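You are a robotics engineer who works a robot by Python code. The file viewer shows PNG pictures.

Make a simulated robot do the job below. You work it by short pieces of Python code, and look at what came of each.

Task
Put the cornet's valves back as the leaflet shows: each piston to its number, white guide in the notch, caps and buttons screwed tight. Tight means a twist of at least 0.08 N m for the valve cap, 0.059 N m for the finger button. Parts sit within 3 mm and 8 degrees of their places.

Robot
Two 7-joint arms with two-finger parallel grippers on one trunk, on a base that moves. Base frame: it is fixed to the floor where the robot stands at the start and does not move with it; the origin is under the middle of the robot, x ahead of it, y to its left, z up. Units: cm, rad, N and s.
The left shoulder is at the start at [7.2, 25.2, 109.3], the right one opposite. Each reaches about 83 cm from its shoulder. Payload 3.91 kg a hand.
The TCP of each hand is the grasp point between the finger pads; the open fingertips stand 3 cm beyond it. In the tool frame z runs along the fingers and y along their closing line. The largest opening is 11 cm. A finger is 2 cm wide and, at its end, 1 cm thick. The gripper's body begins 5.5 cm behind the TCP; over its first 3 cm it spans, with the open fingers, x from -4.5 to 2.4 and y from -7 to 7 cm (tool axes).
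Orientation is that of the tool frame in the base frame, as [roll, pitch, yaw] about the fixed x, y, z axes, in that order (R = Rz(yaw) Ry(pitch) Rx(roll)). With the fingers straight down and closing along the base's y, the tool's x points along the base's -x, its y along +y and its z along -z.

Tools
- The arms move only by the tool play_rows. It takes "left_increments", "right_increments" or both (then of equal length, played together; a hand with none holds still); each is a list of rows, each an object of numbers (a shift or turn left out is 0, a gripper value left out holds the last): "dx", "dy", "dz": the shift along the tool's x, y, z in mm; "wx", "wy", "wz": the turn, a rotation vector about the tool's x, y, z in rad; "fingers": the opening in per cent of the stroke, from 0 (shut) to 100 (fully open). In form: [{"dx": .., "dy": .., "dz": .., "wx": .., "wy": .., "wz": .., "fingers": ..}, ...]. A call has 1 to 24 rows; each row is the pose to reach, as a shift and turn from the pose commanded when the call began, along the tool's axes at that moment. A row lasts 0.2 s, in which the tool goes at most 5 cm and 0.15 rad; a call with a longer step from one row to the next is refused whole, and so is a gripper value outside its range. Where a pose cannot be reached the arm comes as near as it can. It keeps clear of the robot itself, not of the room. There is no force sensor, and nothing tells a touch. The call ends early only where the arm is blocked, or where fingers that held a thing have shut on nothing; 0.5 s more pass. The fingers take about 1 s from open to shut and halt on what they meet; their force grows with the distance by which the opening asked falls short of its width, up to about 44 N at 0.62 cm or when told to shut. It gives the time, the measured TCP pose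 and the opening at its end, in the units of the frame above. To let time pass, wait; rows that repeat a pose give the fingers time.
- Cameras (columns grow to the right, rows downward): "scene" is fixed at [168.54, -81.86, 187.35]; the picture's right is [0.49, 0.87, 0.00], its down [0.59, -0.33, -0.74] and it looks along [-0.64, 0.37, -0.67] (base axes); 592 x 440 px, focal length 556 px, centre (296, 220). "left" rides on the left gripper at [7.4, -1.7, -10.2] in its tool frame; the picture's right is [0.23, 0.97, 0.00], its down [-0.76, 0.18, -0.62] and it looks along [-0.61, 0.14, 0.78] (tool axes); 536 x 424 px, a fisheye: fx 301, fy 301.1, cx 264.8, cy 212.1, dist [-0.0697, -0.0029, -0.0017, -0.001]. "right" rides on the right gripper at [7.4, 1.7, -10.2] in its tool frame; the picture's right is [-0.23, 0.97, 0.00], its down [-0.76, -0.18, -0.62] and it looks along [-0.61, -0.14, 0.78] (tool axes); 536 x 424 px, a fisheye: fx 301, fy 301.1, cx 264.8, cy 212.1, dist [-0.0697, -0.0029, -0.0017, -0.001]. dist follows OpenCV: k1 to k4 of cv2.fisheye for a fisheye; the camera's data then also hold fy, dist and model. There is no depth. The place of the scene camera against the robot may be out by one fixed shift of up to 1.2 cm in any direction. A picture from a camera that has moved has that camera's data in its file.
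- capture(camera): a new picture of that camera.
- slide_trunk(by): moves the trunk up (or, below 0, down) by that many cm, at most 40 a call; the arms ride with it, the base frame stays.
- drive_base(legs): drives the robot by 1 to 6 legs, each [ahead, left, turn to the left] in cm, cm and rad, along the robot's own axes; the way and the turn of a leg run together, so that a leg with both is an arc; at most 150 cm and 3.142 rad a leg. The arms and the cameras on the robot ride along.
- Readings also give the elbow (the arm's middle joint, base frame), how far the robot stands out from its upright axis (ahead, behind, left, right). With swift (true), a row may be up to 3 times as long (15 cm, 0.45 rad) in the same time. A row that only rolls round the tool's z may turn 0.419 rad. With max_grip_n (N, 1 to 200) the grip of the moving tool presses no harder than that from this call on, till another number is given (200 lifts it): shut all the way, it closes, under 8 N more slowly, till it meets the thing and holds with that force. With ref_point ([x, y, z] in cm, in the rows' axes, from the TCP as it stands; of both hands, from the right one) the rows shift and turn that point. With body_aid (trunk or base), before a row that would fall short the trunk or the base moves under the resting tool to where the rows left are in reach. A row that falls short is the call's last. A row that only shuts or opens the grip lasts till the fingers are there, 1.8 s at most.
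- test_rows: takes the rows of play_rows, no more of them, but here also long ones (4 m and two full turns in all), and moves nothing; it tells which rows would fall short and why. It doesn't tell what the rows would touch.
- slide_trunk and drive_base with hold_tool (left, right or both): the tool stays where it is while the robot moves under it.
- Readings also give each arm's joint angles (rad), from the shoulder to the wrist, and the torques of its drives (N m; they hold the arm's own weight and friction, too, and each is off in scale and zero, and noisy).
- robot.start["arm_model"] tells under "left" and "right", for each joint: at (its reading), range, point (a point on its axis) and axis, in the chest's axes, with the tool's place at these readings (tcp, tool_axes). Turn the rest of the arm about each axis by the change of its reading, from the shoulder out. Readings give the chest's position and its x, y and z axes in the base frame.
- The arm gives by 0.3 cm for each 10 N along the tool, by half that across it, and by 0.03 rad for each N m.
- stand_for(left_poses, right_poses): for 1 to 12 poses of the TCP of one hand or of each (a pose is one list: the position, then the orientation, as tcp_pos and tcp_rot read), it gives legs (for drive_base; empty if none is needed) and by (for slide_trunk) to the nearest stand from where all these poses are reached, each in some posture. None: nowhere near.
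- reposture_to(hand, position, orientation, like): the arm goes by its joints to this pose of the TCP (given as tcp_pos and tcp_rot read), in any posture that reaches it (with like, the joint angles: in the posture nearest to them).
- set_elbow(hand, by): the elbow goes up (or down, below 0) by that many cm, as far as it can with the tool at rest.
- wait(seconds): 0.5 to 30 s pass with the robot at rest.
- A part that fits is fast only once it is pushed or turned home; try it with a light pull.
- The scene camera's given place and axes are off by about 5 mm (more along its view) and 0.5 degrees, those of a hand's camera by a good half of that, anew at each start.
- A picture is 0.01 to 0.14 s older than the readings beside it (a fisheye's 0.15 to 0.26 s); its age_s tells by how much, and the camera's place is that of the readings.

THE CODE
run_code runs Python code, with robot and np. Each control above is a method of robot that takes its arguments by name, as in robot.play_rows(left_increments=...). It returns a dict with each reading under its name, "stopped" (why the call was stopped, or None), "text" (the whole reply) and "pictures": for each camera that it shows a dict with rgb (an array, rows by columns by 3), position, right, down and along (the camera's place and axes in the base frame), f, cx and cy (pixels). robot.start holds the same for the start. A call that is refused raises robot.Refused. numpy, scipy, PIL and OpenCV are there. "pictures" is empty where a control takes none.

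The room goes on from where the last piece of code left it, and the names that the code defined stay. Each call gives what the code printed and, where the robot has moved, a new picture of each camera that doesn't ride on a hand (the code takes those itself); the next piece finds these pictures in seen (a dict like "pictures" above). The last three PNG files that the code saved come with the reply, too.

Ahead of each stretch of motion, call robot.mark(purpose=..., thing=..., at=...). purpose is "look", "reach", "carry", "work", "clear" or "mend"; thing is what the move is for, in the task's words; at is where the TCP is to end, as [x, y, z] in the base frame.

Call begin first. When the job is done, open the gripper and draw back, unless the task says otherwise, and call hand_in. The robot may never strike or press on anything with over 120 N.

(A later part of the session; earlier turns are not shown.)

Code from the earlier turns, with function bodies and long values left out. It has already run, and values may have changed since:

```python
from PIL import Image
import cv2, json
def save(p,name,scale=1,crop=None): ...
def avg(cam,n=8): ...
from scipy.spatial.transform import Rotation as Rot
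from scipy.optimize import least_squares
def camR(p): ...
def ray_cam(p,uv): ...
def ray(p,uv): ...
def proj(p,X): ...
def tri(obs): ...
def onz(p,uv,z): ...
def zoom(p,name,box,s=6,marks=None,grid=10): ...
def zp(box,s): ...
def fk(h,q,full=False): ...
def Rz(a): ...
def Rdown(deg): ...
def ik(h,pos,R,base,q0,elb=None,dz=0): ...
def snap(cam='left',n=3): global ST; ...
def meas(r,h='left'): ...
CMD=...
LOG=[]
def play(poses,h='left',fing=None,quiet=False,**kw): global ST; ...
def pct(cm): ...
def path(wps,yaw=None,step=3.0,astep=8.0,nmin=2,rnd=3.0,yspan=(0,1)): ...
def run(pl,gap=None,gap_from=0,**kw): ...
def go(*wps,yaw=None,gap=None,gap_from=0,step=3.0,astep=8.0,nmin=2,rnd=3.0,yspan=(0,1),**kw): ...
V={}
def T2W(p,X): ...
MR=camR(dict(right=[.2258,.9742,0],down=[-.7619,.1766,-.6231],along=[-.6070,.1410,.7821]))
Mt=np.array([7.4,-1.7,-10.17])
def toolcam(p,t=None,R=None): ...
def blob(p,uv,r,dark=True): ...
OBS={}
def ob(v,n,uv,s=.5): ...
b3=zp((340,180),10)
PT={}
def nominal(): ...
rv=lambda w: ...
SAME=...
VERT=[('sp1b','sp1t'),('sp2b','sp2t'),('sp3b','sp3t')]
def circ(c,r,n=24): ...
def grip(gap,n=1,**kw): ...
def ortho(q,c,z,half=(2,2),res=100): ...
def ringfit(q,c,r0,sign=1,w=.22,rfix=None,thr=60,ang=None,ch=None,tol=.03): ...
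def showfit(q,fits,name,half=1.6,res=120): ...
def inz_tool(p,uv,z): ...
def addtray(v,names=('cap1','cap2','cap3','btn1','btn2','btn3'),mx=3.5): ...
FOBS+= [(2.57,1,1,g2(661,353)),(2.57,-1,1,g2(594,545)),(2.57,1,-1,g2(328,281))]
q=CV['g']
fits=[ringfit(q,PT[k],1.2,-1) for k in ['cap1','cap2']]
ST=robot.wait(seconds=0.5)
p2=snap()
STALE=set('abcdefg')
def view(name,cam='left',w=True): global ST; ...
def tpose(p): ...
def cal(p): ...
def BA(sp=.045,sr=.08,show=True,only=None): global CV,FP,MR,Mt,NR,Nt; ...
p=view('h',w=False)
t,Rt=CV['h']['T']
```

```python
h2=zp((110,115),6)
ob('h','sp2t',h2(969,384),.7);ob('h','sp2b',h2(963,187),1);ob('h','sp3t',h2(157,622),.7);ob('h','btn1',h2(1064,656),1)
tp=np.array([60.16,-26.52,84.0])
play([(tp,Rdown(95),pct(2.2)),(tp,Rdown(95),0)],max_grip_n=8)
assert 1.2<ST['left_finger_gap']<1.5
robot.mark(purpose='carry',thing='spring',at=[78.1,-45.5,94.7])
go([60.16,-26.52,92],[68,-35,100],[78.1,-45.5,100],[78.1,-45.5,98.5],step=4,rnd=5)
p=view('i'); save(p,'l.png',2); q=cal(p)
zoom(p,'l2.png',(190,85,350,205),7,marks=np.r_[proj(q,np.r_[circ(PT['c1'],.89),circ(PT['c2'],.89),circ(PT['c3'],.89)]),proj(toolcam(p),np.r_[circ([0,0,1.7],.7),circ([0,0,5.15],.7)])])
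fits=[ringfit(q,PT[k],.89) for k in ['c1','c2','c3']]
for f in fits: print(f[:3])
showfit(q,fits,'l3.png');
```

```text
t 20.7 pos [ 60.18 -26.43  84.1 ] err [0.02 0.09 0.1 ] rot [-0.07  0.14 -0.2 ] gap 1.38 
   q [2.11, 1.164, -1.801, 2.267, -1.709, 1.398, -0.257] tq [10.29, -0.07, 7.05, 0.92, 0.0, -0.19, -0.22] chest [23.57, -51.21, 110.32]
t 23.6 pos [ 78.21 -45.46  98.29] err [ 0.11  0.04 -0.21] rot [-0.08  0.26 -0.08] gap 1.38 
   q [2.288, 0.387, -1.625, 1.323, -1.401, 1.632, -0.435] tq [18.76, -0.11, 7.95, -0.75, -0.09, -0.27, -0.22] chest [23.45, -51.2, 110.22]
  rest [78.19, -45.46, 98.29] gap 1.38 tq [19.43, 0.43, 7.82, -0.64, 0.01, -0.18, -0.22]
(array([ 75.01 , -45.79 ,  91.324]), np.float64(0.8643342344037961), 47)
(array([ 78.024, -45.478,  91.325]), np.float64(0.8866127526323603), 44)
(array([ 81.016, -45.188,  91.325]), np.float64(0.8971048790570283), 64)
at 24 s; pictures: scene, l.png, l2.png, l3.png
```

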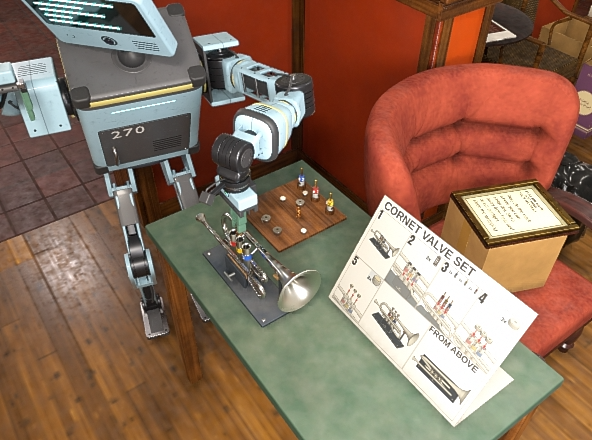

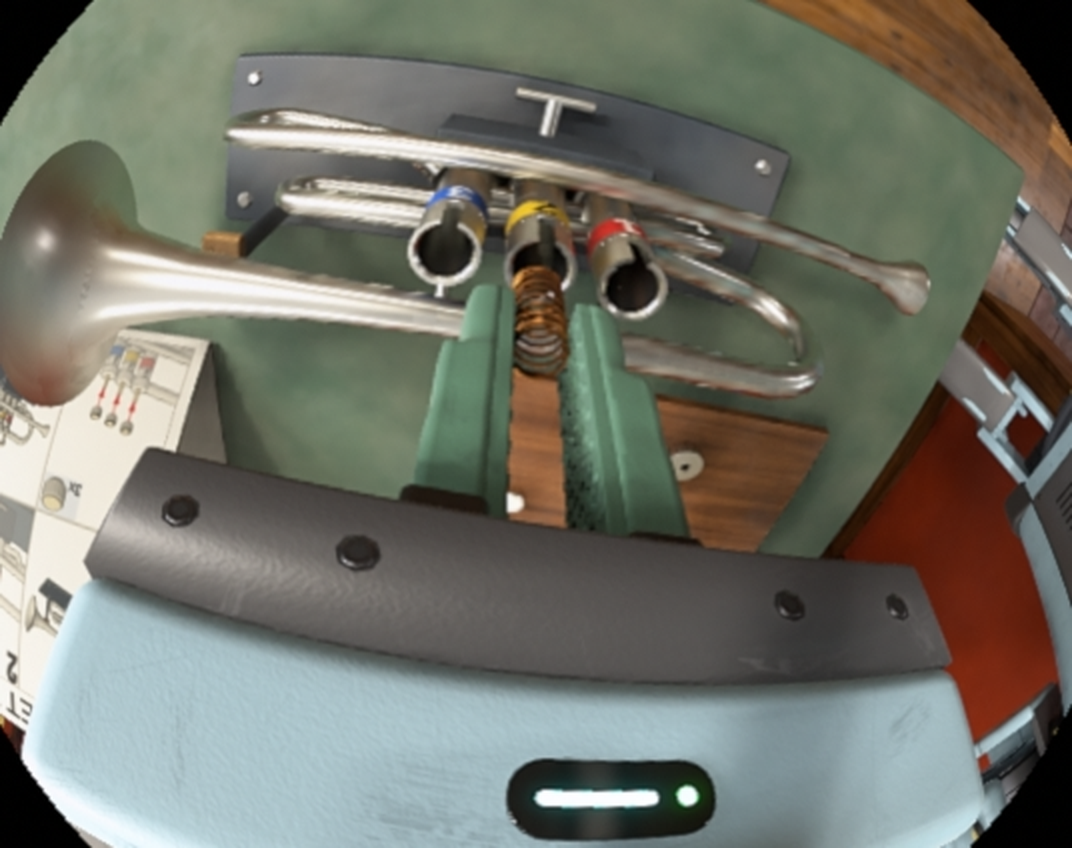

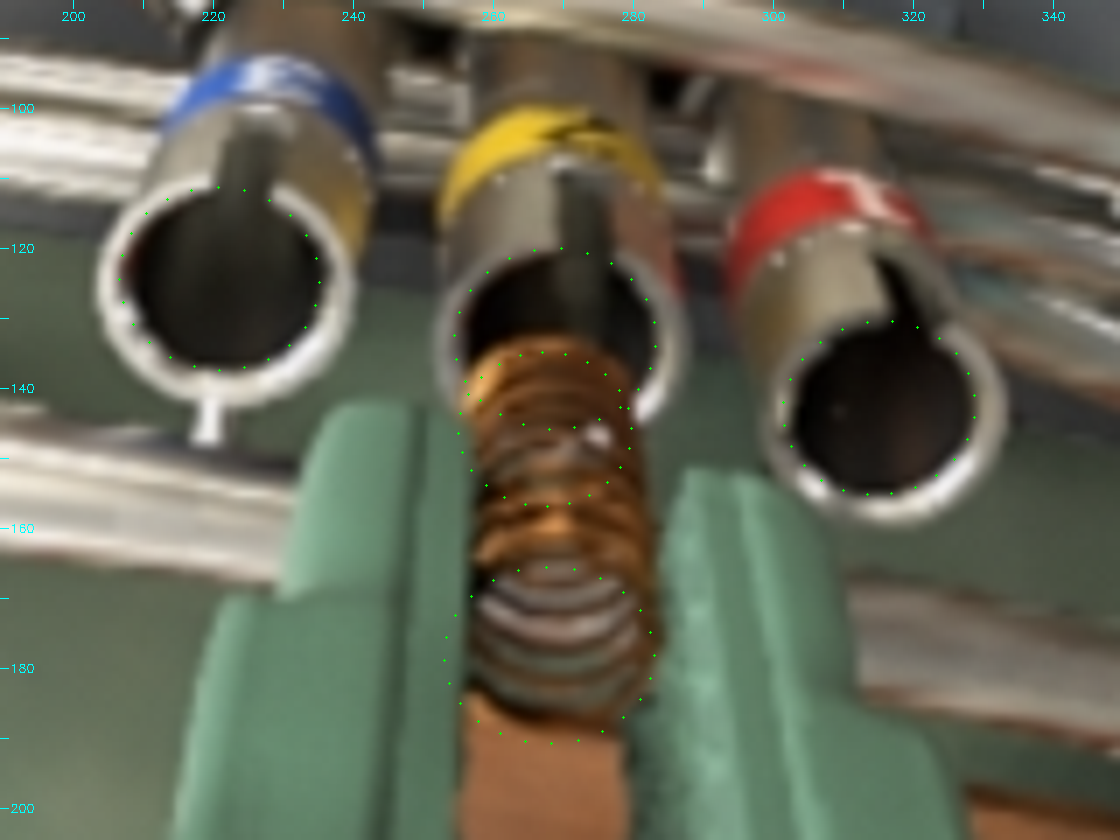

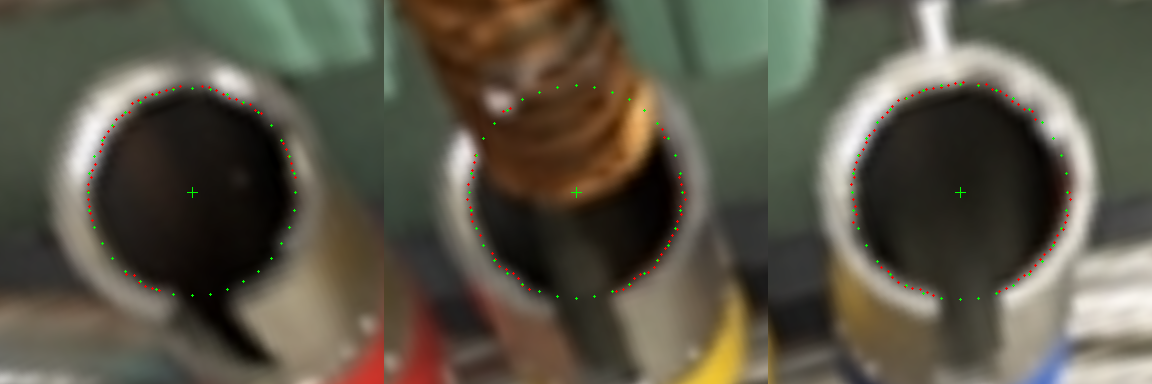

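```python
for k,f in zip(['c1','c2','c3'],fits): ob('i',k,proj(q,f[0]),.4)
addtray('i',['cap1']); ob('i','screw1',blob(p,(381,83),6,False),1)
BA(only=['c','sp3'])
t,Rt=CV['i']['T']; d=PT['c2']-(t+Rt@[0.05,0,5.15]); print(d)
assert np.abs(d[:2]).max()<.3
xy=CMD['left'][0][:2]+d[:2]
go([*xy,97],[*xy,94.85],step=1.3)
p=view('j'); q=cal(p)
zoom(p,'l2.png',(190,105,350,225),7,marks=proj(q,np.r_[circ(PT['c1'],.89),circ(PT['c2'],.89),circ(PT['c3'],.89)]))
fits=[ringfit(q,PT[k],.89) for k in ['c1','c3']]
for f in fits: print(f[:3])
showfit(q,fits,'l3.png');
```

```text
cap1 [0.3 0.4]; chi2 50 187 Mt [  7.282  -1.869 -10.176] [0.045 0.03  0.103] dr [-0.049 -0.2   -0.167] [0.101 0.106 0.105] fp [-0.014  0.099 -0.006]
c1 [ 75.038 -45.816  91.361] [0.045 0.056 0.133]
c2 [ 78.036 -45.512  91.362] [0.042 0.056 0.133]
c3 [ 81.033 -45.208  91.363] [0.047 0.06  0.135]
cap1 [ 62.661 -30.71   80.085] [0.036 0.048 0.121]
cap2 [ 68.653 -30.313  80.075] [0.042 0.051 0.121]
cap3 [ 61.413 -18.739  80.081] [0.057 0.084 0.123]
sp3b [ 66.313 -22.109  78.883] [0.058 0.086 0.13 ]
sp3t [ 66.309 -22.11   82.323] [0.055 0.085 0.126]
{}
d [ 0.028 -0.082 -0.14 ] [-0.011 -0.001 -0.012] vs cmd [ 0.033 -0.036 -0.086]
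e [-0.053  0.105  0.149] [0.094 0.098 0.055] vs cmd [-0.134  0.029  0.022]
f [0.002 0.03  0.139] [-0.032  0.009 -0.042] vs cmd [-0.02  -0.01   0.126]
g [0.058 0.101 0.583] [ 0.015  0.044 -0.032] vs cmd [-0.018  0.058  0.592]
h [-0.01  -0.01  -0.012] [-0.004  0.015 -0.016] vs cmd [-0.083 -0.046  0.009]
i [ 0.008 -0.005 -0.005] [-0.01  -0.013  0.002] vs cmd [ 0.095  0.032 -0.197]
[-0.149  0.013 -1.791]
t 25.1 pos [ 77.93 -45.63  94.88] err [-0.021 -0.143  0.03 ] rot [-0.19  0.19 -0.14] gap 1.38 
   q [2.234, 0.401, -1.644, 1.361, -1.442, 1.576, -0.414] tq [19.17, 0.33, 8.01, -0.42, -0.04, -0.26, -0.17] chest [23.46, -51.21, 110.21]
  rest [77.92, -45.63, 94.93] gap 1.38 tq [19.16, 0.03, 8.17, -0.62, 0.02, -0.18, -0.23]
(array([ 75.015, -45.854,  91.361]), np.float64(0.889698652330656), 42)
(array([ 81.045, -45.25 ,  91.363]), np.float64(0.9074014210759549), 57)
at 26 s; pictures: scene, l2.png, l3.png
```

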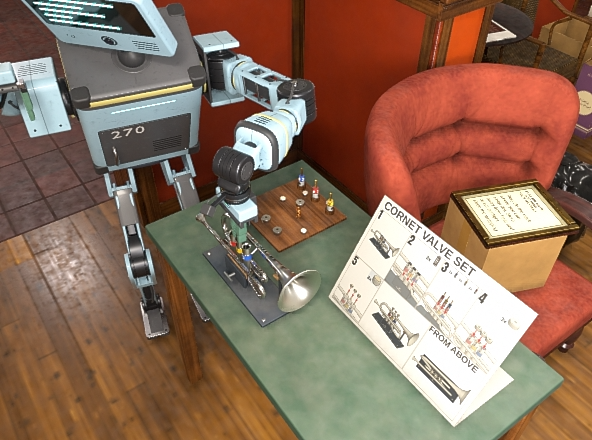

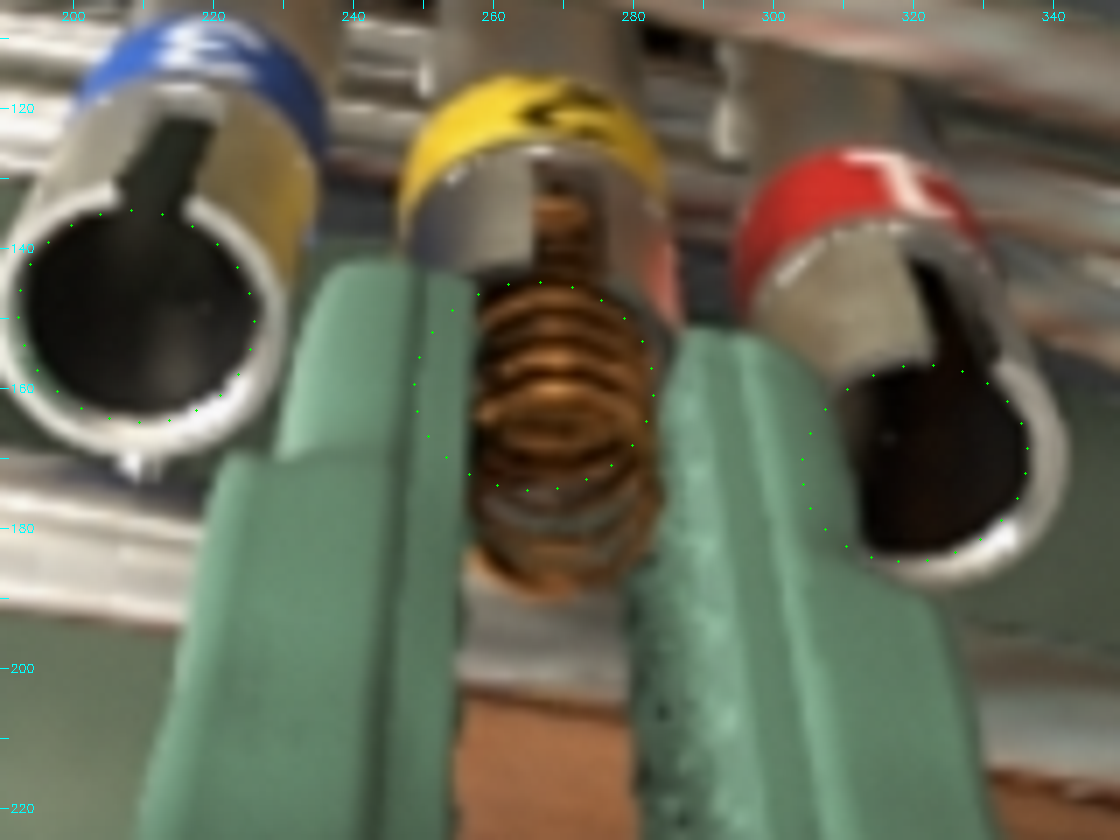

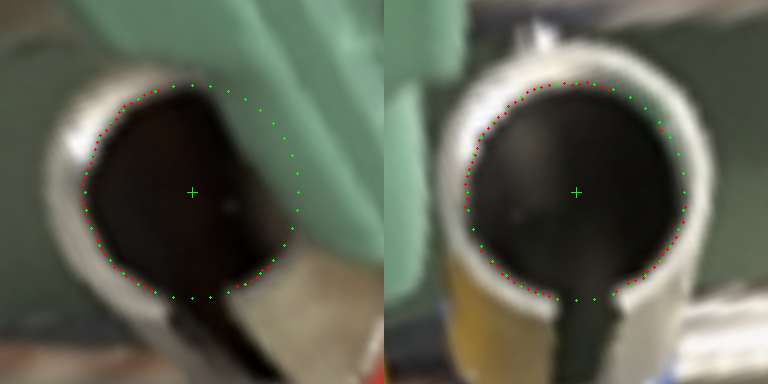

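```python
for k,f in zip(['c1','c3'],fits): ob('j',k,proj(q,f[0]),.4)
addtray('j',['cap1'])
robot.mark(purpose='clear',thing='spring',at=[78,-45.5,98])
grip(2.6)
robot.mark(purpose='reach',thing='spring',at=[66.31,-22.11,84.0])
go([*xy,99],[67.5,-25,97],[66.31,-22.11,91],step=4,rnd=4)
p=view('k'); save(p,'l.png',2); q=cal(p)
zoom(p,'l2.png',(170,160,420,290),5,marks=proj(q,np.r_[circ(PT['sp3t'],.7),[PT[k] for k in['ytip','rtip','btip','cap3','btn1','btn2']]]))
```

```text
cap1 [0.6 0.2]; t 26.2 pos [ 78.05 -45.44  94.94] err [0.099 0.047 0.09 ] rot [-0.14  0.25 -0.14] gap 2.59 
   q [2.236, 0.401, -1.644, 1.361, -1.442, 1.576, -0.414] tq [18.99, 0.03, 8.3, -0.72, -0.01, -0.18, -0.23] chest [23.45, -51.21, 110.21]
t 29.2 pos [ 66.44 -22.06  90.78] err [ 0.13  0.05 -0.22] rot [-0.14  0.25 -0.14] gap 2.59 
   q [2.22, 1.192, -1.696, 2.044, -1.534, 1.538, -0.522] tq [11.91, -1.45, 8.03, 0.05, 0.02, -0.15, -0.24] chest [23.61, -51.24, 110.37]
  rest [66.44, -22.1, 90.82] gap 2.59 tq [11.88, -1.72, 7.98, -0.2, 0.02, -0.14, -0.24]
at 30 s; pictures: scene, l.png, l2.png
```

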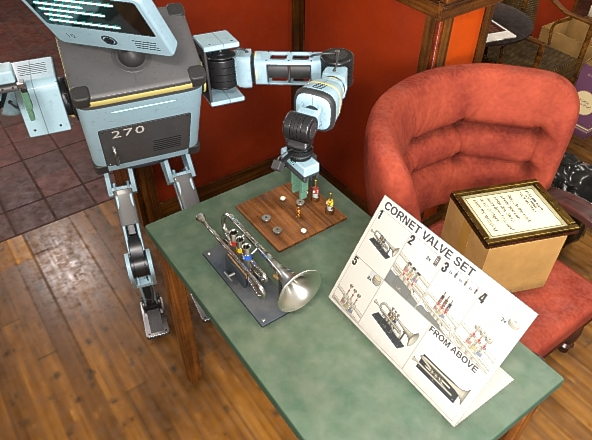

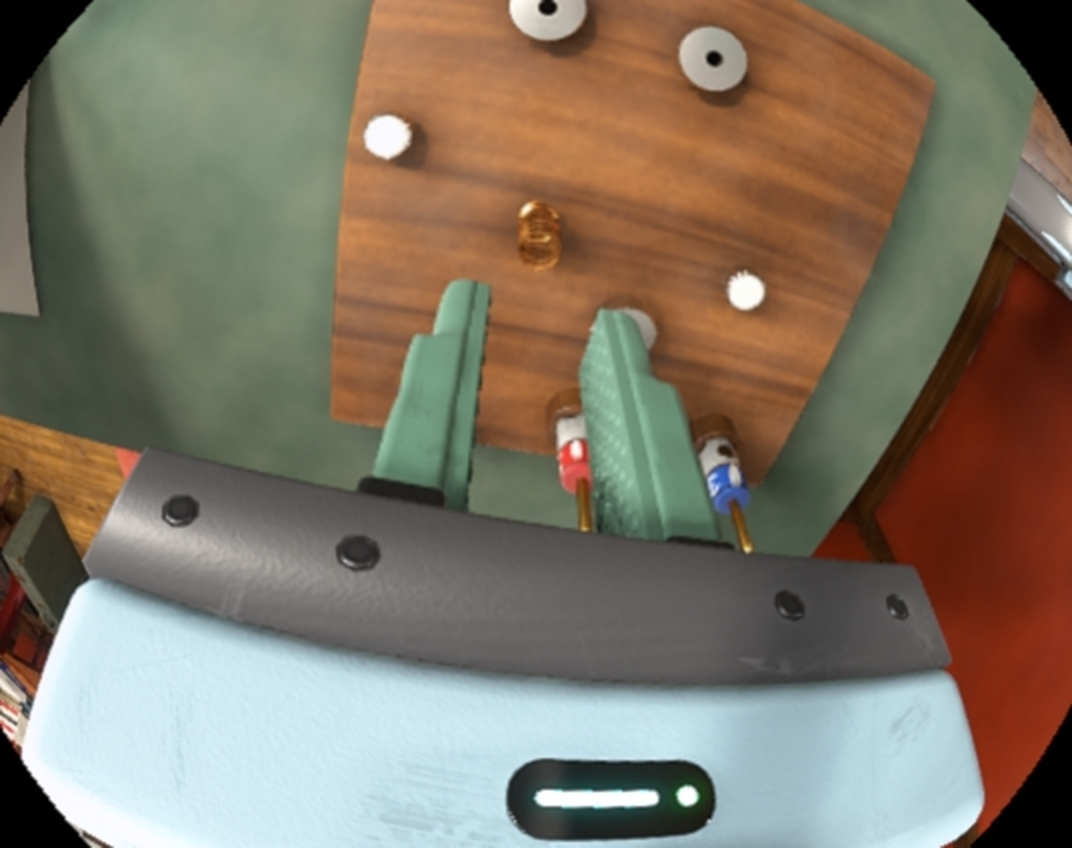

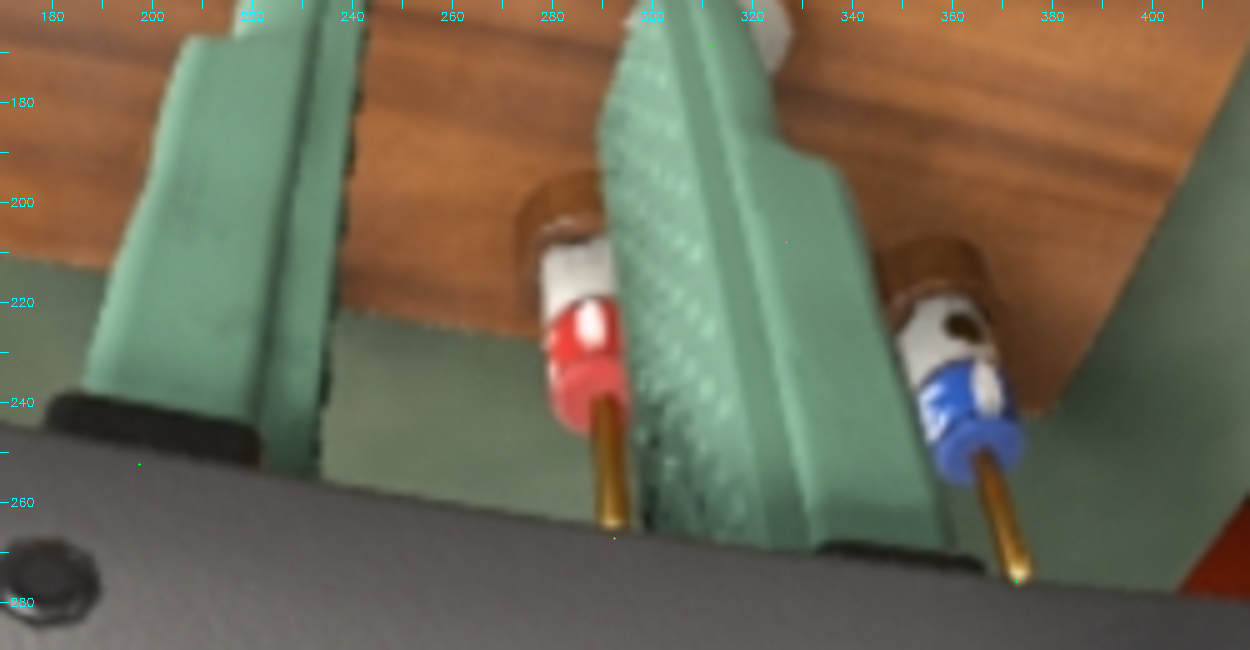

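```python
addtray('k',['cap1','btn1','btn3'])
k2=zp((170,160),5)
ob('k','btip',k2(1019,572),.6);ob('k','trayA',(467,41.2),1.2);ob('k','trayC',(165,208.5),1.2)
WC=0
def tpose(p):
    Rt=camR(p)@NR.T; t=p['position']-Rt@Nt
    t,Rt=(t+p['tcp'])/2,Rot.from_matrix([Rt,p['R']]).mean().as_matrix()
    if 'cmd' in p: t=(1-WC)*t+WC*(p['cmd'][0]+OFF)
    return t,Rt
E=np.array([np.array(l[3]['left_tcp_pos'])-l[1] for l in LOG]); OFF=E.mean(0); print(OFF,E.std(0))
for WC in (0,.5,1):
    print('WC',WC); BA(only=['c2','sp3t','cap1'])
for k in 'hijk': v=V[k]; Rt=camR(v)@NR.T; print(k,v['position']-Rt@Nt-v['tcp'],v['tcp']-v['cmd'][0])
```

```text
cap1 [0.1 0.1]; btn1 [ 0.7 -0.2]; btn3 [1.3 0.5]; [ 0.008 -0.008 -0.052] [0.069 0.075 0.104]
WC 0
chi2 58 205 Mt [  7.277  -1.857 -10.187] [0.043 0.028 0.103] dr [-0.042 -0.149 -0.143] [0.094 0.095 0.091] fp [-0.014  0.1   -0.005]
c2 [ 78.027 -45.519  91.329] [0.033 0.051 0.125]
cap1 [ 62.641 -30.724  80.066] [0.031 0.043 0.115]
sp3t [ 66.287 -22.134  82.308] [0.051 0.079 0.123]
{}
f [-0.006  0.01   0.134] [-0.015  0.02  -0.023] vs cmd [-0.033 -0.028  0.117]
g [0.043 0.094 0.555] [ 0.021  0.047 -0.014] vs cmd [-0.037  0.048  0.56 ]
h [-0.025 -0.018 -0.03 ] [-0.004  0.024 -0.012] vs cmd [-0.102 -0.056 -0.013]
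i [ 0.008 -0.019  0.002] [-0.009  0.003  0.012] vs cmd [ 0.091  0.015 -0.194]
j [ 0.003  0.026 -0.015] [-0.012 -0.034 -0.014] vs cmd [ 0.021 -0.073  0.074]
k [0.017 0.001 0.032] [-0.     0.004 -0.015] vs cmd [ 0.141 -0.008 -0.115]
WC 0.5
chi2 60 205 Mt [  7.286  -1.85  -10.196] [0.043 0.028 0.103] dr [-0.004 -0.159 -0.155] [0.094 0.095 0.091] fp [-0.013  0.103 -0.002]
c2 [ 78.018 -45.522  91.365] [0.033 0.051 0.125]
cap1 [ 62.646 -30.731  80.09 ] [0.031 0.043 0.115]
sp3t [ 66.29  -22.143  82.319] [0.051 0.079 0.123]
{}
f [-0.019  0.008  0.157] [-0.002  0.036 -0.024] vs cmd [-0.028 -0.015  0.123]
g [0.002 0.079 0.579] [ 0.017  0.061 -0.016] vs cmd [-0.034  0.052  0.554]
h [-0.061 -0.025 -0.014] [-0.005  0.027 -0.018] vs cmd [-0.095 -0.049 -0.032]
i [ 0.032 -0.006 -0.017] [-0.015 -0.025  0.005] vs cmd [ 0.077  0.007 -0.141]
j [-0.013  0.022  0.01 ] [-0.002 -0.013 -0.007] vs cmd [-0.    -0.032  0.028]
k [ 0.059 -0.001  0.009] [ 0.001 -0.026 -0.003] vs cmd [ 0.125 -0.009 -0.09 ]
WC 1
chi2 73 205 Mt [  7.295  -1.844 -10.205] [0.043 0.028 0.103] dr [ 0.033 -0.168 -0.166] [0.094 0.095 0.091] fp [-0.012  0.105  0.001]
c2 [ 78.009 -45.525  91.401] [0.033 0.051 0.125]
cap1 [ 62.651 -30.738  80.113] [0.031 0.043 0.115]
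sp3t [ 66.292 -22.153  82.329] [0.051 0.079 0.123]
{}
f [-0.032  0.005  0.18 ] [ 0.011  0.052 -0.024] vs cmd [-0.024 -0.003  0.128]
g [-0.038  0.063  0.601] [ 0.013  0.075 -0.018] vs cmd [-0.03   0.055  0.549]
h [-0.097 -0.033  0.002] [-0.006  0.03  -0.024] vs cmd [-0.089 -0.041 -0.05 ]
i [ 0.055  0.006 -0.035] [-0.02  -0.052 -0.003] vs cmd [ 0.063 -0.002 -0.087]
j [-0.03   0.017  0.035] [ 0.009  0.008 -0.   ] vs cmd [-0.021  0.009 -0.018]
k [ 0.1   -0.003 -0.013] [ 0.002 -0.057  0.008] vs cmd [ 0.108 -0.011 -0.065]
h [ 0.045  0.083 -0.007] [-0.1  -0.08  0.02]
i [-0.014 -0.013  0.028] [ 0.09  0.04 -0.21]
j [0.098 0.087 0.019] [-0.031 -0.143  0.08 ]
k [-0.011 -0.036  0.067] [ 0.13  0.01 -0.18]
at 30 s; pictures: none, as the robot has not moved
```

```python
WC=.35
go([66.24,-22.14,84.0],step=2.2)
grip(0,max_grip_n=8)
assert 1.2<ST['left_finger_gap']<1.5
p=view('l',w=False); addtray('l',['cap1','cap2','btn1','btn3']); save(p,'l.png',2)
robot.mark(purpose='carry',thing='spring',at=[81.0,-45.2,94.85])
go([66.24,-22.14,92],[73,-32,100],[80.98,-45.2,100],[80.98,-45.2,98.0],step=4,rnd=5)
p=view('m'); q=cal(p)
zoom(p,'l2.png',(230,85,390,205),7,marks=np.r_[proj(q,np.r_[circ(PT['c1'],.89),circ(PT['c2'],.89),circ(PT['c3'],.89)]),proj(toolcam(p),np.r_[circ([0,0,1.7],.7),circ([0,0,5.15],.7)])])
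fits=[ringfit(q,PT[k],.89,rfix=.89) for k in ['c1','c2','c3']]
for f in fits: print(f[:3])
showfit(q,fits,'l3.png');
```

```text
t 31.2 pos [ 66.31 -22.09  84.  ] err [0.07 0.05 0.  ] rot [-0.13  0.14 -0.14] gap 2.59 
   q [2.121, 1.176, -1.796, 2.032, -1.653, 1.384, -0.508] tq [11.47, -0.62, 8.06, 0.84, 0.03, -0.15, -0.16] chest [23.55, -51.35, 110.35]
t 32.3 pos [ 66.32 -22.11  84.01] err [0.08 0.03 0.01] rot [-0.13  0.14 -0.14] gap 1.35 
   q [2.121, 1.176, -1.794, 2.032, -1.653, 1.384, -0.508] tq [11.51, -0.27, 7.87, 0.8, 0.0, -0.25, -0.27] chest [23.56, -51.36, 110.35]
cap1 [0.2 1.1]; btn1 [0.3 0.8]; btn3 [0.4 1.4]; t 35.4 pos [ 80.9  -45.35  97.89] err [-0.08 -0.15 -0.11] rot [-0.13  0.14 -0.14] gap 1.35 
   q [2.274, 0.339, -1.627, 1.178, -1.417, 1.635, -0.531] tq [19.59, 0.24, 7.34, -0.5, -0.07, -0.26, -0.23] chest [23.71, -51.37, 110.09]
  rest [80.89, -45.32, 97.88] gap 1.35 tq [19.73, 0.48, 7.42, -0.58, 0.04, -0.18, -0.24]
(array([ 75.078, -45.81 ,  91.4  ]), 0.89, 54)
(array([ 78.071, -45.5  ,  91.401]), 0.89, 26)
(array([ 81.049, -45.175,  91.401]), 0.89, 17)
at 36 s; pictures: scene, l.png, l2.png, l3.png
```

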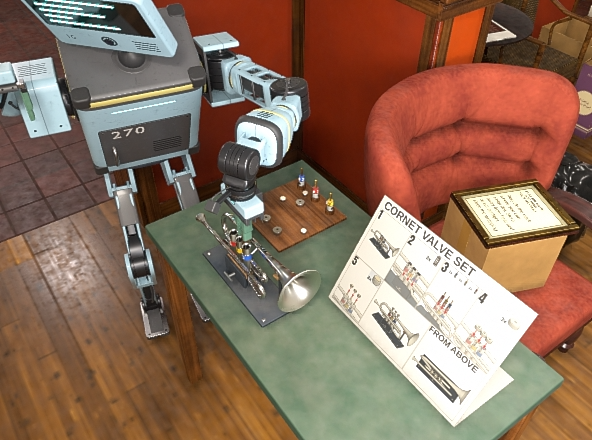

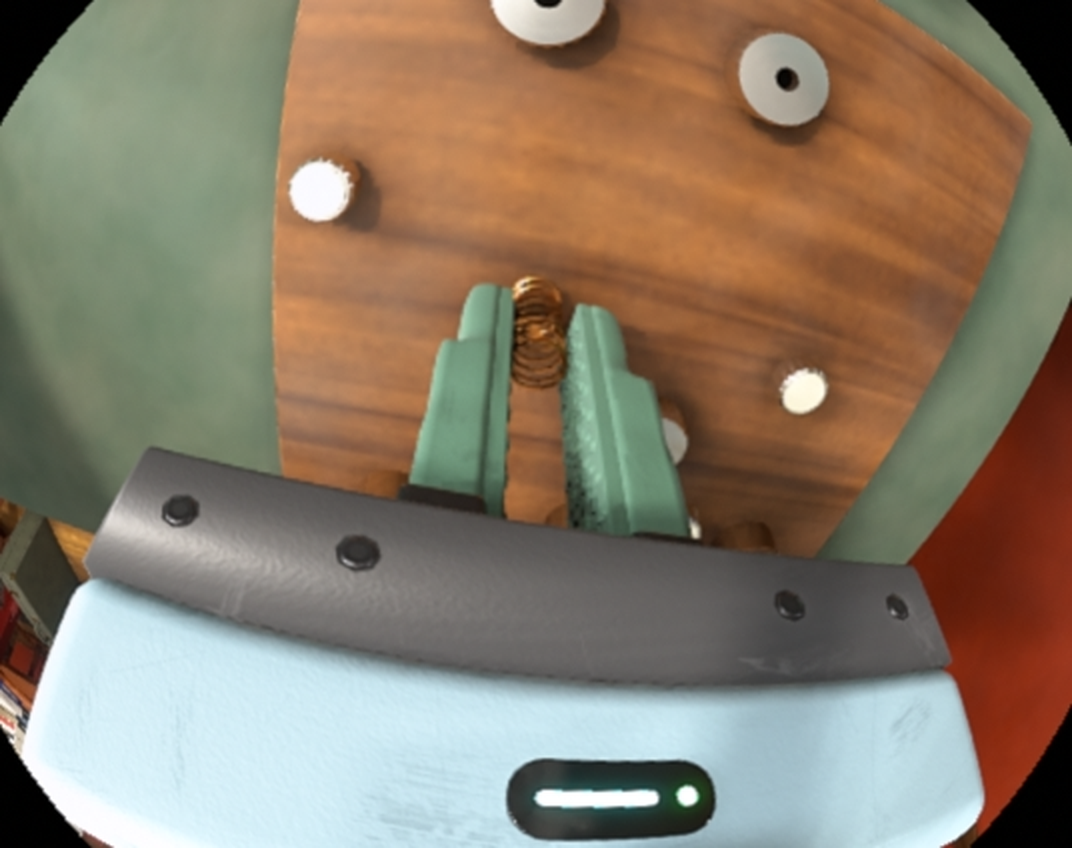

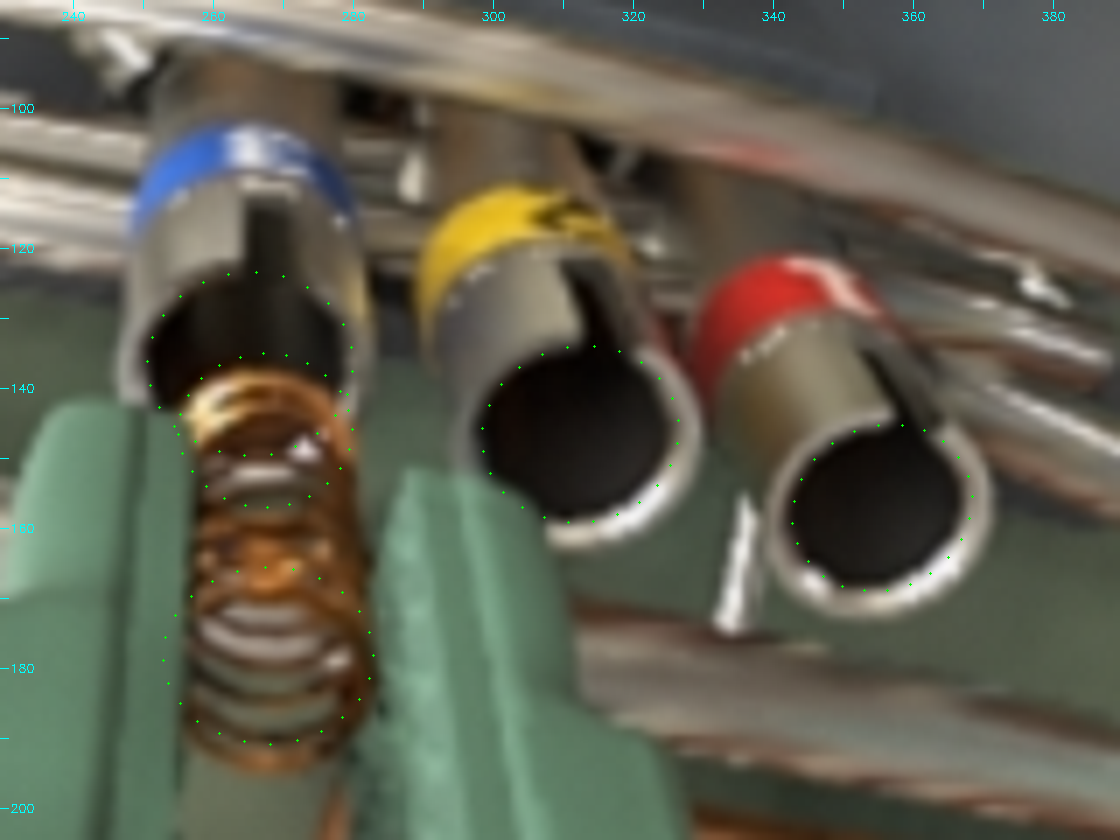

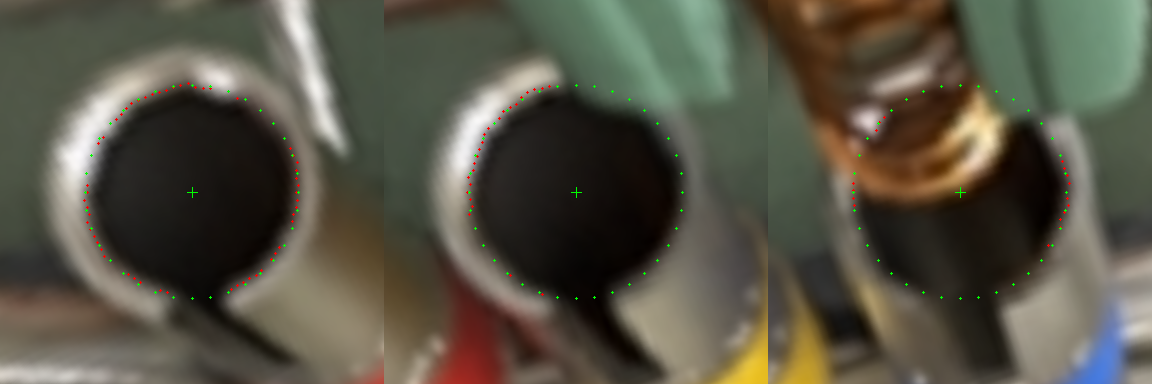

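```python
for k,f,s in zip(['c1','c2','c3'],fits,[.4,.6,.8]): ob('m',k,proj(q,f[0]),s)
xy=[81.11,-45.24]
go([*xy,97],[*xy,94.85],step=1.3)
p=view('n',w=False);STALE.add('n')
zoom(p,'l2.png',(230,95,390,215),6)
BA(only=['c2','rtip','btip','ytip','trayA'])
def unroll(q,c,r,z0,z1,az0=-180,az1=20,res=100):
    az=np.radians(np.arange(az0,az1,.5)); zs=np.arange(z1,z0,-1/res); A,Z=np.meshgrid(az,zs)
    uv=proj(q,np.c_[c[0]+r*np.cos(A.ravel()),c[1]+r*np.sin(A.ravel()),Z.ravel()]).astype(np.float32)
    im=cv2.remap(q['rgb'],uv[:,0].reshape(A.shape),uv[:,1].reshape(A.shape),cv2.INTER_CUBIC)
    for d in range(int(np.ceil(az0/10))*10,int(az1),10):
        x=int((d-az0)*2); cv2.line(im,(x,0),(x,8),(0,255,255),1)
        if d%30==0: cv2.putText(im,str(d),(x-14,20),0,.4,(0,255,255),1)
    for z in np.arange(np.ceil(z0*2)/2,z1,.5): y=int((z1-z)*res); cv2.line(im,(0,y),(8,y),(0,255,255),1); cv2.putText(im,str(z),(10,y+4),0,.4,(0,255,255),1)
    return im
Image.fromarray(np.vstack([np.hstack([unroll(CV[v],PT[n],.84,80,85) for v,n in row]) for row in [[('k','rtip'),('e','rtip'),('e','ytip')],[('k','btip'),('b','btip'),('e','btip')]]])).save('l.png')
```

```text
t 37.0 pos [ 81.16 -45.31  94.85] err [ 0.05 -0.07  0.  ] rot [-0.13  0.14 -0.14] gap 1.35 
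   q [2.232, 0.342, -1.669, 1.189, -1.431, 1.567, -0.529] tq [19.61, -0.67, 7.64, -0.87, -0.02, -0.18, -0.24] chest [23.56, -51.24, 110.42]
chi2 61 217 Mt [  7.286  -1.859 -10.193] [0.042 0.026 0.103] dr [-0.038 -0.18  -0.189] [0.09  0.091 0.084] fp [-0.013  0.103 -0.002]
btip [ 54.695 -14.524  86.386] [0.067 0.098 0.126]
c2 [ 78.033 -45.501  91.343] [0.03  0.048 0.121]
rtip [ 61.614 -13.697  86.383] [0.079 0.103 0.126]
trayA [ 52.55  -35.757  78.872] [0.058 0.059 0.123]
ytip [ 68.675 -13.024  86.388] [0.099 0.113 0.127]
{}
h [-0.061 -0.012 -0.013] [-0.002  0.026 -0.011] vs cmd [-0.101 -0.04  -0.019]
i [ 0.034  0.002 -0.009] [-0.009 -0.021  0.007] vs cmd [ 0.097  0.021 -0.153]
j [-0.     0.035  0.003] [-0.002 -0.022 -0.009] vs cmd [ 0.021 -0.032  0.045]
k [0.036 0.011 0.021] [ 0.008 -0.011 -0.004] vs cmd [ 0.127  0.003 -0.091]
l [ 0.022 -0.031 -0.012] [-0.006 -0.006 -0.007] vs cmd [ 0.031 -0.036 -0.027]
m [-0.015 -0.025 -0.   ] [-0.009  0.008  0.002] vs cmd [-0.078 -0.091 -0.073]
at 37 s; pictures: scene, l2.png, l.png
```

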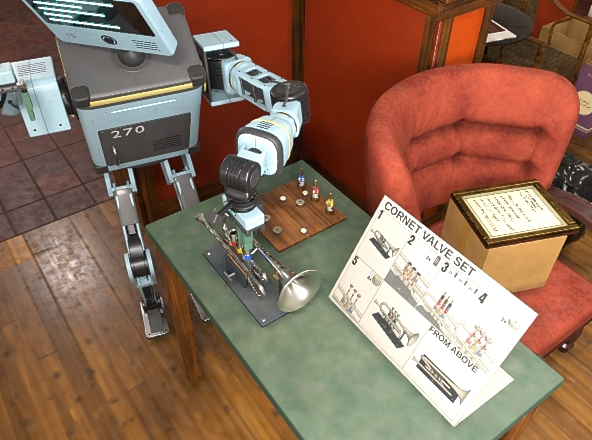

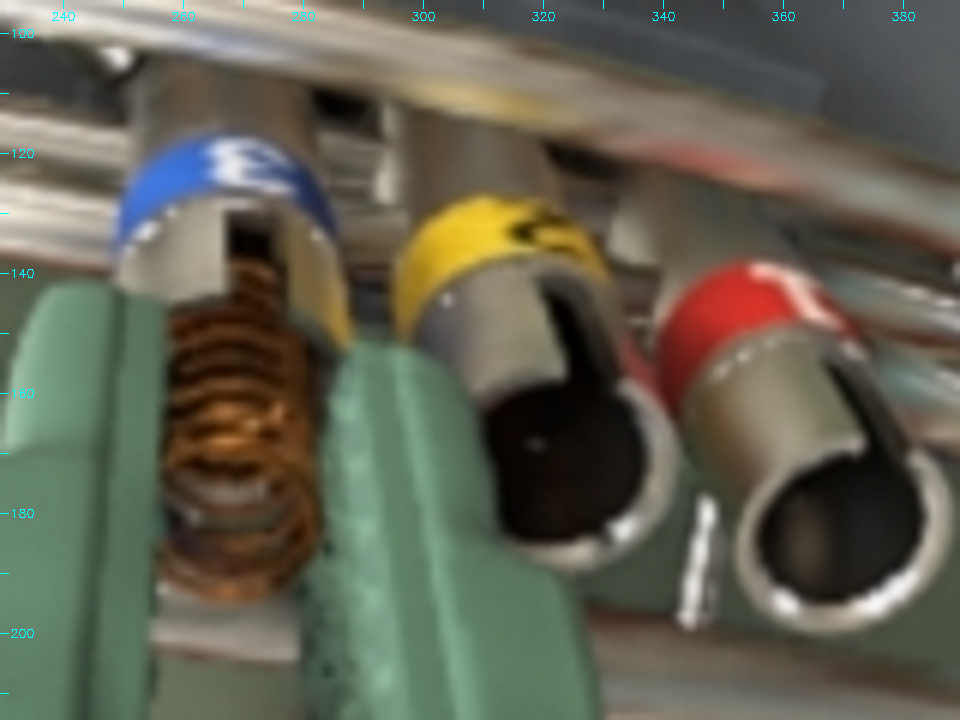

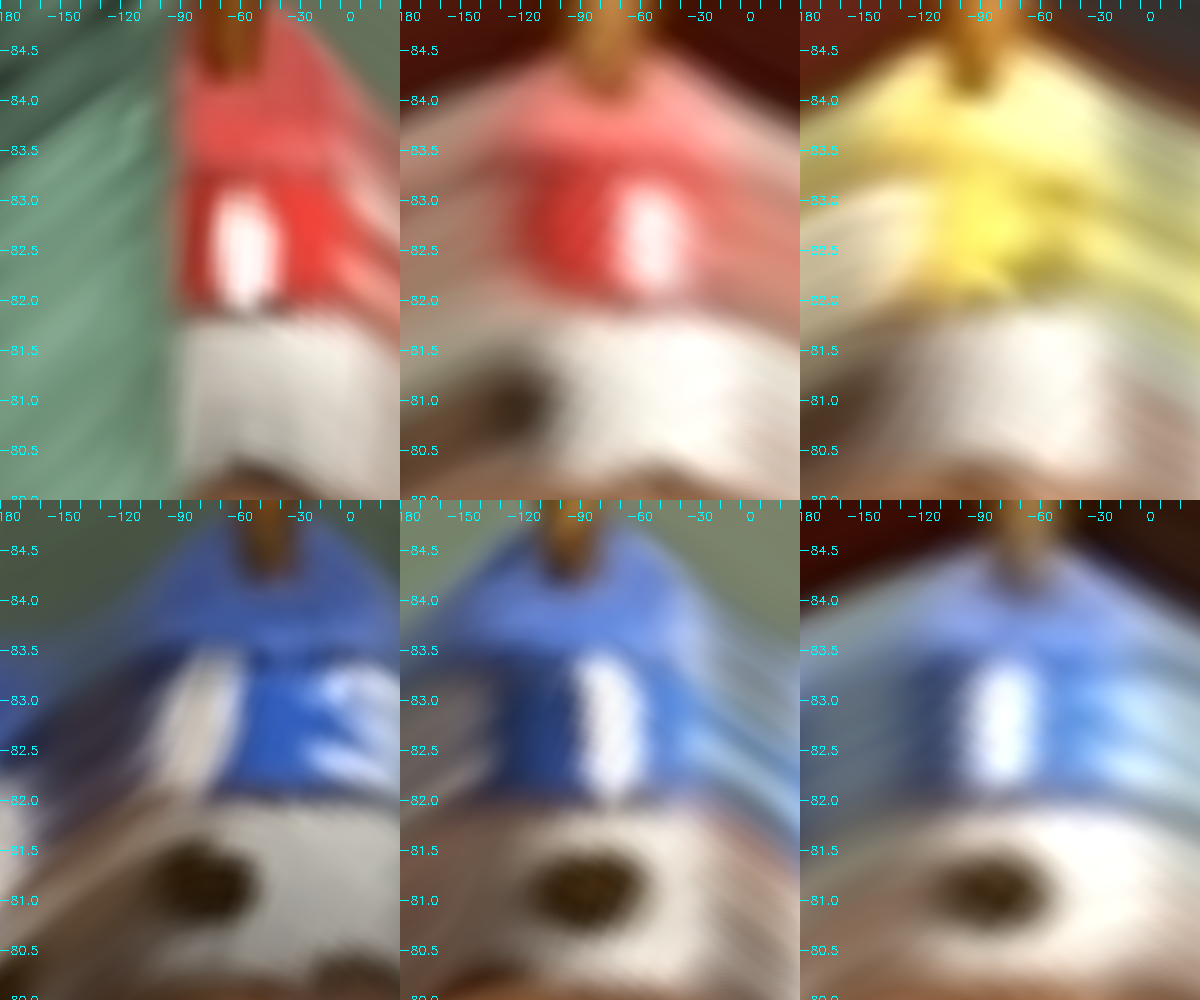

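```python
o,d=ray(toolcam(p),h2(585,315)); print('step',o+d*(1-o[0])/d[0])
robot.mark(purpose='clear',thing='spring',at=[81.1,-45.2,98])
grip(2.6)
robot.mark(purpose='reach',thing='piston 1',at=[61.6,-13.7,87.0])
go([*xy,99],[62.5,-15.5,96],[61.6,-13.7,91],[61.6,-13.7,87.0],yaw=124,step=4,rnd=4,yspan=(.1,.85))
p=view('o'); save(p,'l.png',2); q=cal(p)
c=PT['rtip']
zoom(p,'l2.png',(225,105,315,215),10,marks=proj(q,np.r_[circ(c,.22,8),circ([*c[:2],83.4],.83),circ([*c[:2],82],.83)]))
```

```text
step [ 1.    -2.745  0.053]
t 37.6 pos [ 81.16 -45.31  94.86] err [ 0.05 -0.07  0.01] rot [-0.13  0.14 -0.14] gap 2.6 
   q [2.232, 0.34, -1.669, 1.189, -1.431, 1.567, -0.529] tq [19.6, 0.15, 7.51, -0.87, 0.01, -0.16, -0.24] chest [23.54, -51.24, 110.42]
t 41.6 pos [ 61.53 -13.84  86.88] err [-0.07 -0.14 -0.12] rot [-0.18  0.06 -0.04] gap 2.6 
   q [2.15, 1.487, -1.735, 2.147, -1.627, 1.471, -0.199] tq [7.75, 0.01, 7.67, 0.79, 0.0, -0.17, -0.27] chest [23.58, -51.24, 110.27]
  rest [61.5, -13.83, 86.9] gap 2.6 tq [8.03, -0.43, 7.61, 0.58, 0.03, -0.16, -0.22]
at 42 s; pictures: scene, l.png, l2.png
```

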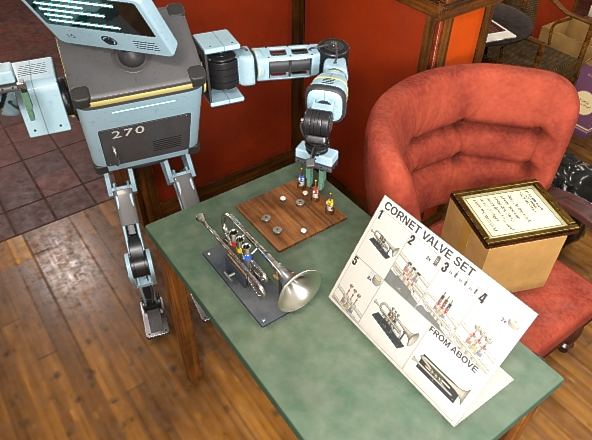

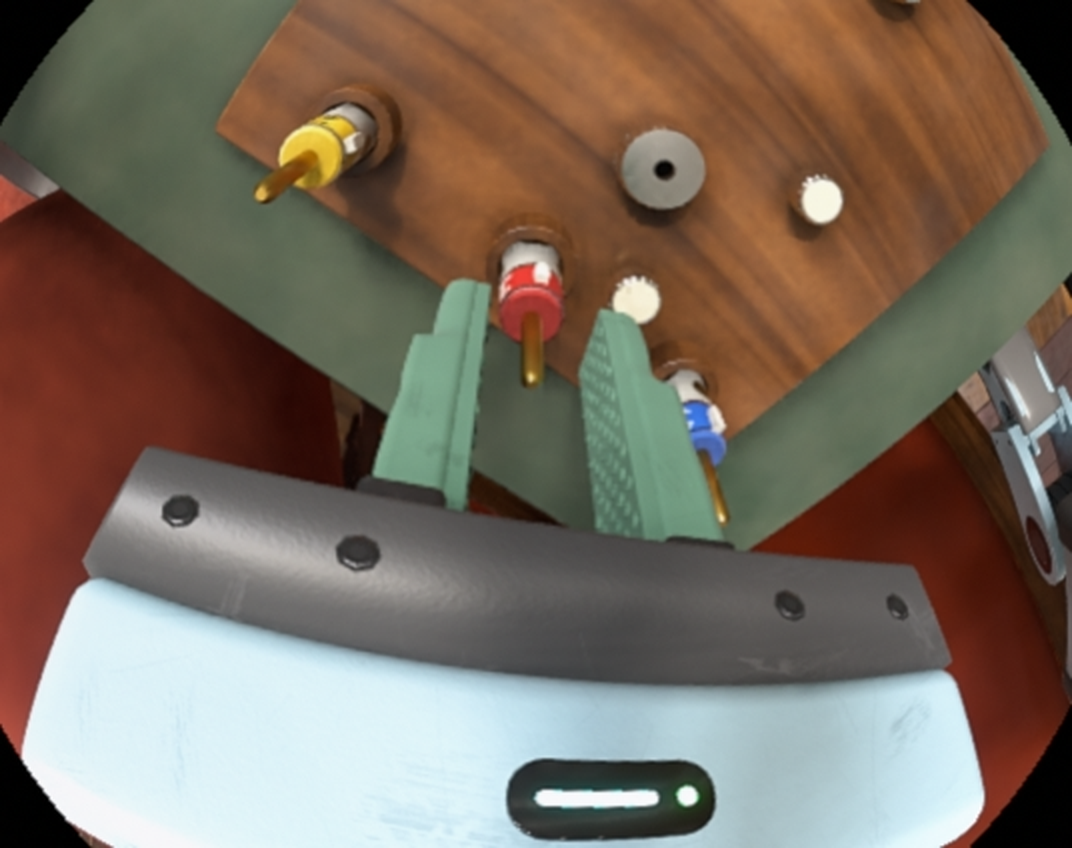

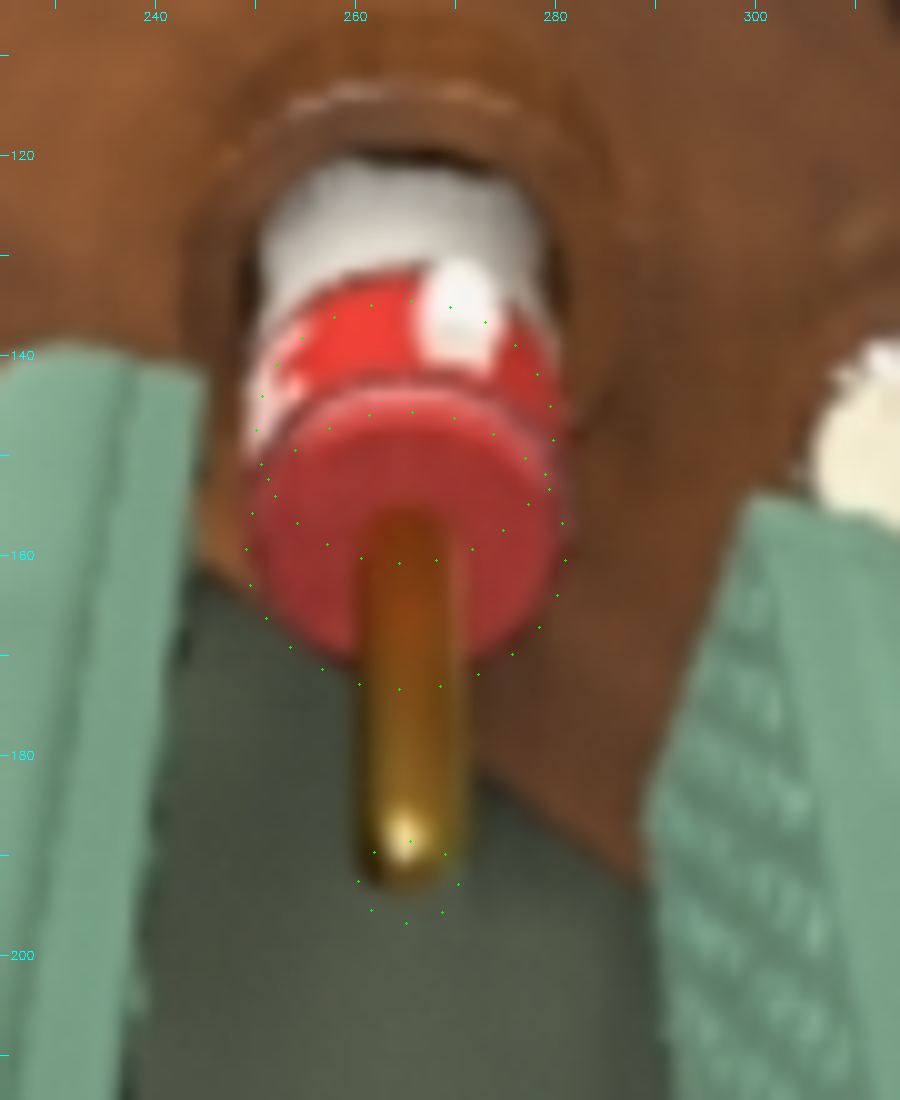

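```python
o2=zp((225,105),10)
addtray('o',['cap3','btn1'])
ob('o','rtip',o2(413,842),.7);ob('o','ytip',(131.8,95.5),.8);ob('o','btip',(360.7,258.2),.8);ob('o','trayC',(108,64.8),1);ob('o','trayA',(523.5,73.5),1.5);ob('o','btn2',(318,150),1)
ob('o','rtop',o2(408,525),.6);ob('k','rtop',k2(595,394),.8);ob('k','btop',k2(980,451),.6);ob('b','btop',b3(437,598),.6);ob('o','ytop',(155,78.2),.8)
SAME.append(['rtop','btop','ytop']);VERT+=[('rtop','rtip'),('btop','btip'),('ytop','ytip')]
BA(only=['c2','rt','bt','yt','trayA','cap'])
q=CV['o'];t,Rt=q['T'];print(Rt.T@(PT['rtop']-t),Rt.T@(PT['rtip']-t))
c=PT['rtop']
zoom(p,'l2.png',(115,30,315,215),6,marks=proj(q,np.r_[circ(PT['rtip'],.25,8),circ(c,.83),circ(c-[0,0,1.5],.83),circ(PT['ytip'],.25,8),circ([*PT['ytip'][:2],c[2]],.83)]))
Image.fromarray(np.hstack([unroll(q,PT[n],1.0,80.5,84.5) for n in ['rtip','ytip','btip']])).save('l.png')
```

```text
cap3 [ 0.8 -2.1]; btn1 [ 0.7 -1. ]; chi2 71 241 Mt [  7.28   -1.855 -10.195] [0.041 0.025 0.102] dr [-0.014 -0.156 -0.184] [0.086 0.086 0.08 ] fp [-0.014  0.102 -0.002]
btip [ 54.713 -14.543  86.358] [0.056 0.06  0.113]
btn1 [ 57.557 -22.527  80.091] [0.04  0.046 0.114]
btn2 [ 58.506 -15.461  80.086] [0.058 0.071 0.116]
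btn3 [ 72.603 -24.103  80.086] [0.039 0.051 0.115]
btop [ 54.71  -14.541  83.455] [0.057 0.062 0.123]
c2 [ 78.032 -45.5    91.341] [0.03  0.047 0.12 ]
cap1 [ 62.655 -30.732  80.094] [0.027 0.037 0.109]
cap2 [ 68.64  -30.332  80.082] [0.032 0.04  0.11 ]
cap3 [ 61.433 -18.822  80.096] [0.036 0.045 0.111]
rtip [ 61.716 -13.784  86.355] [0.045 0.055 0.114]
rtop [ 61.724 -13.784  83.449] [0.045 0.056 0.124]
trayA [ 52.561 -35.763  78.875] [0.055 0.056 0.119]
ytip [ 68.686 -13.032  86.361] [0.051 0.064 0.115]
{}
i [ 0.031  0.002 -0.009] [-0.008 -0.017  0.008] vs cmd [ 0.093  0.022 -0.153]
j [-0.002  0.034  0.004] [ 0.    -0.019 -0.009] vs cmd [ 0.018 -0.032  0.044]
k [ 0.034 -0.001  0.007] [-0.002 -0.024  0.011] vs cmd [ 0.124 -0.009 -0.106]
l [ 0.029 -0.047 -0.017] [-0.009 -0.008 -0.001] vs cmd [ 0.037 -0.052 -0.033]
m [-0.018 -0.024  0.001] [-0.009  0.01   0.001] vs cmd [-0.081 -0.091 -0.073]
o [-0.017  0.043  0.022] [0.012 0.009 0.005] vs cmd [-0.073 -0.046 -0.046]
[ 0.137 -0.154  3.505] [ 0.136 -0.139  0.599]
at 42 s; pictures: l2.png, l.png
```

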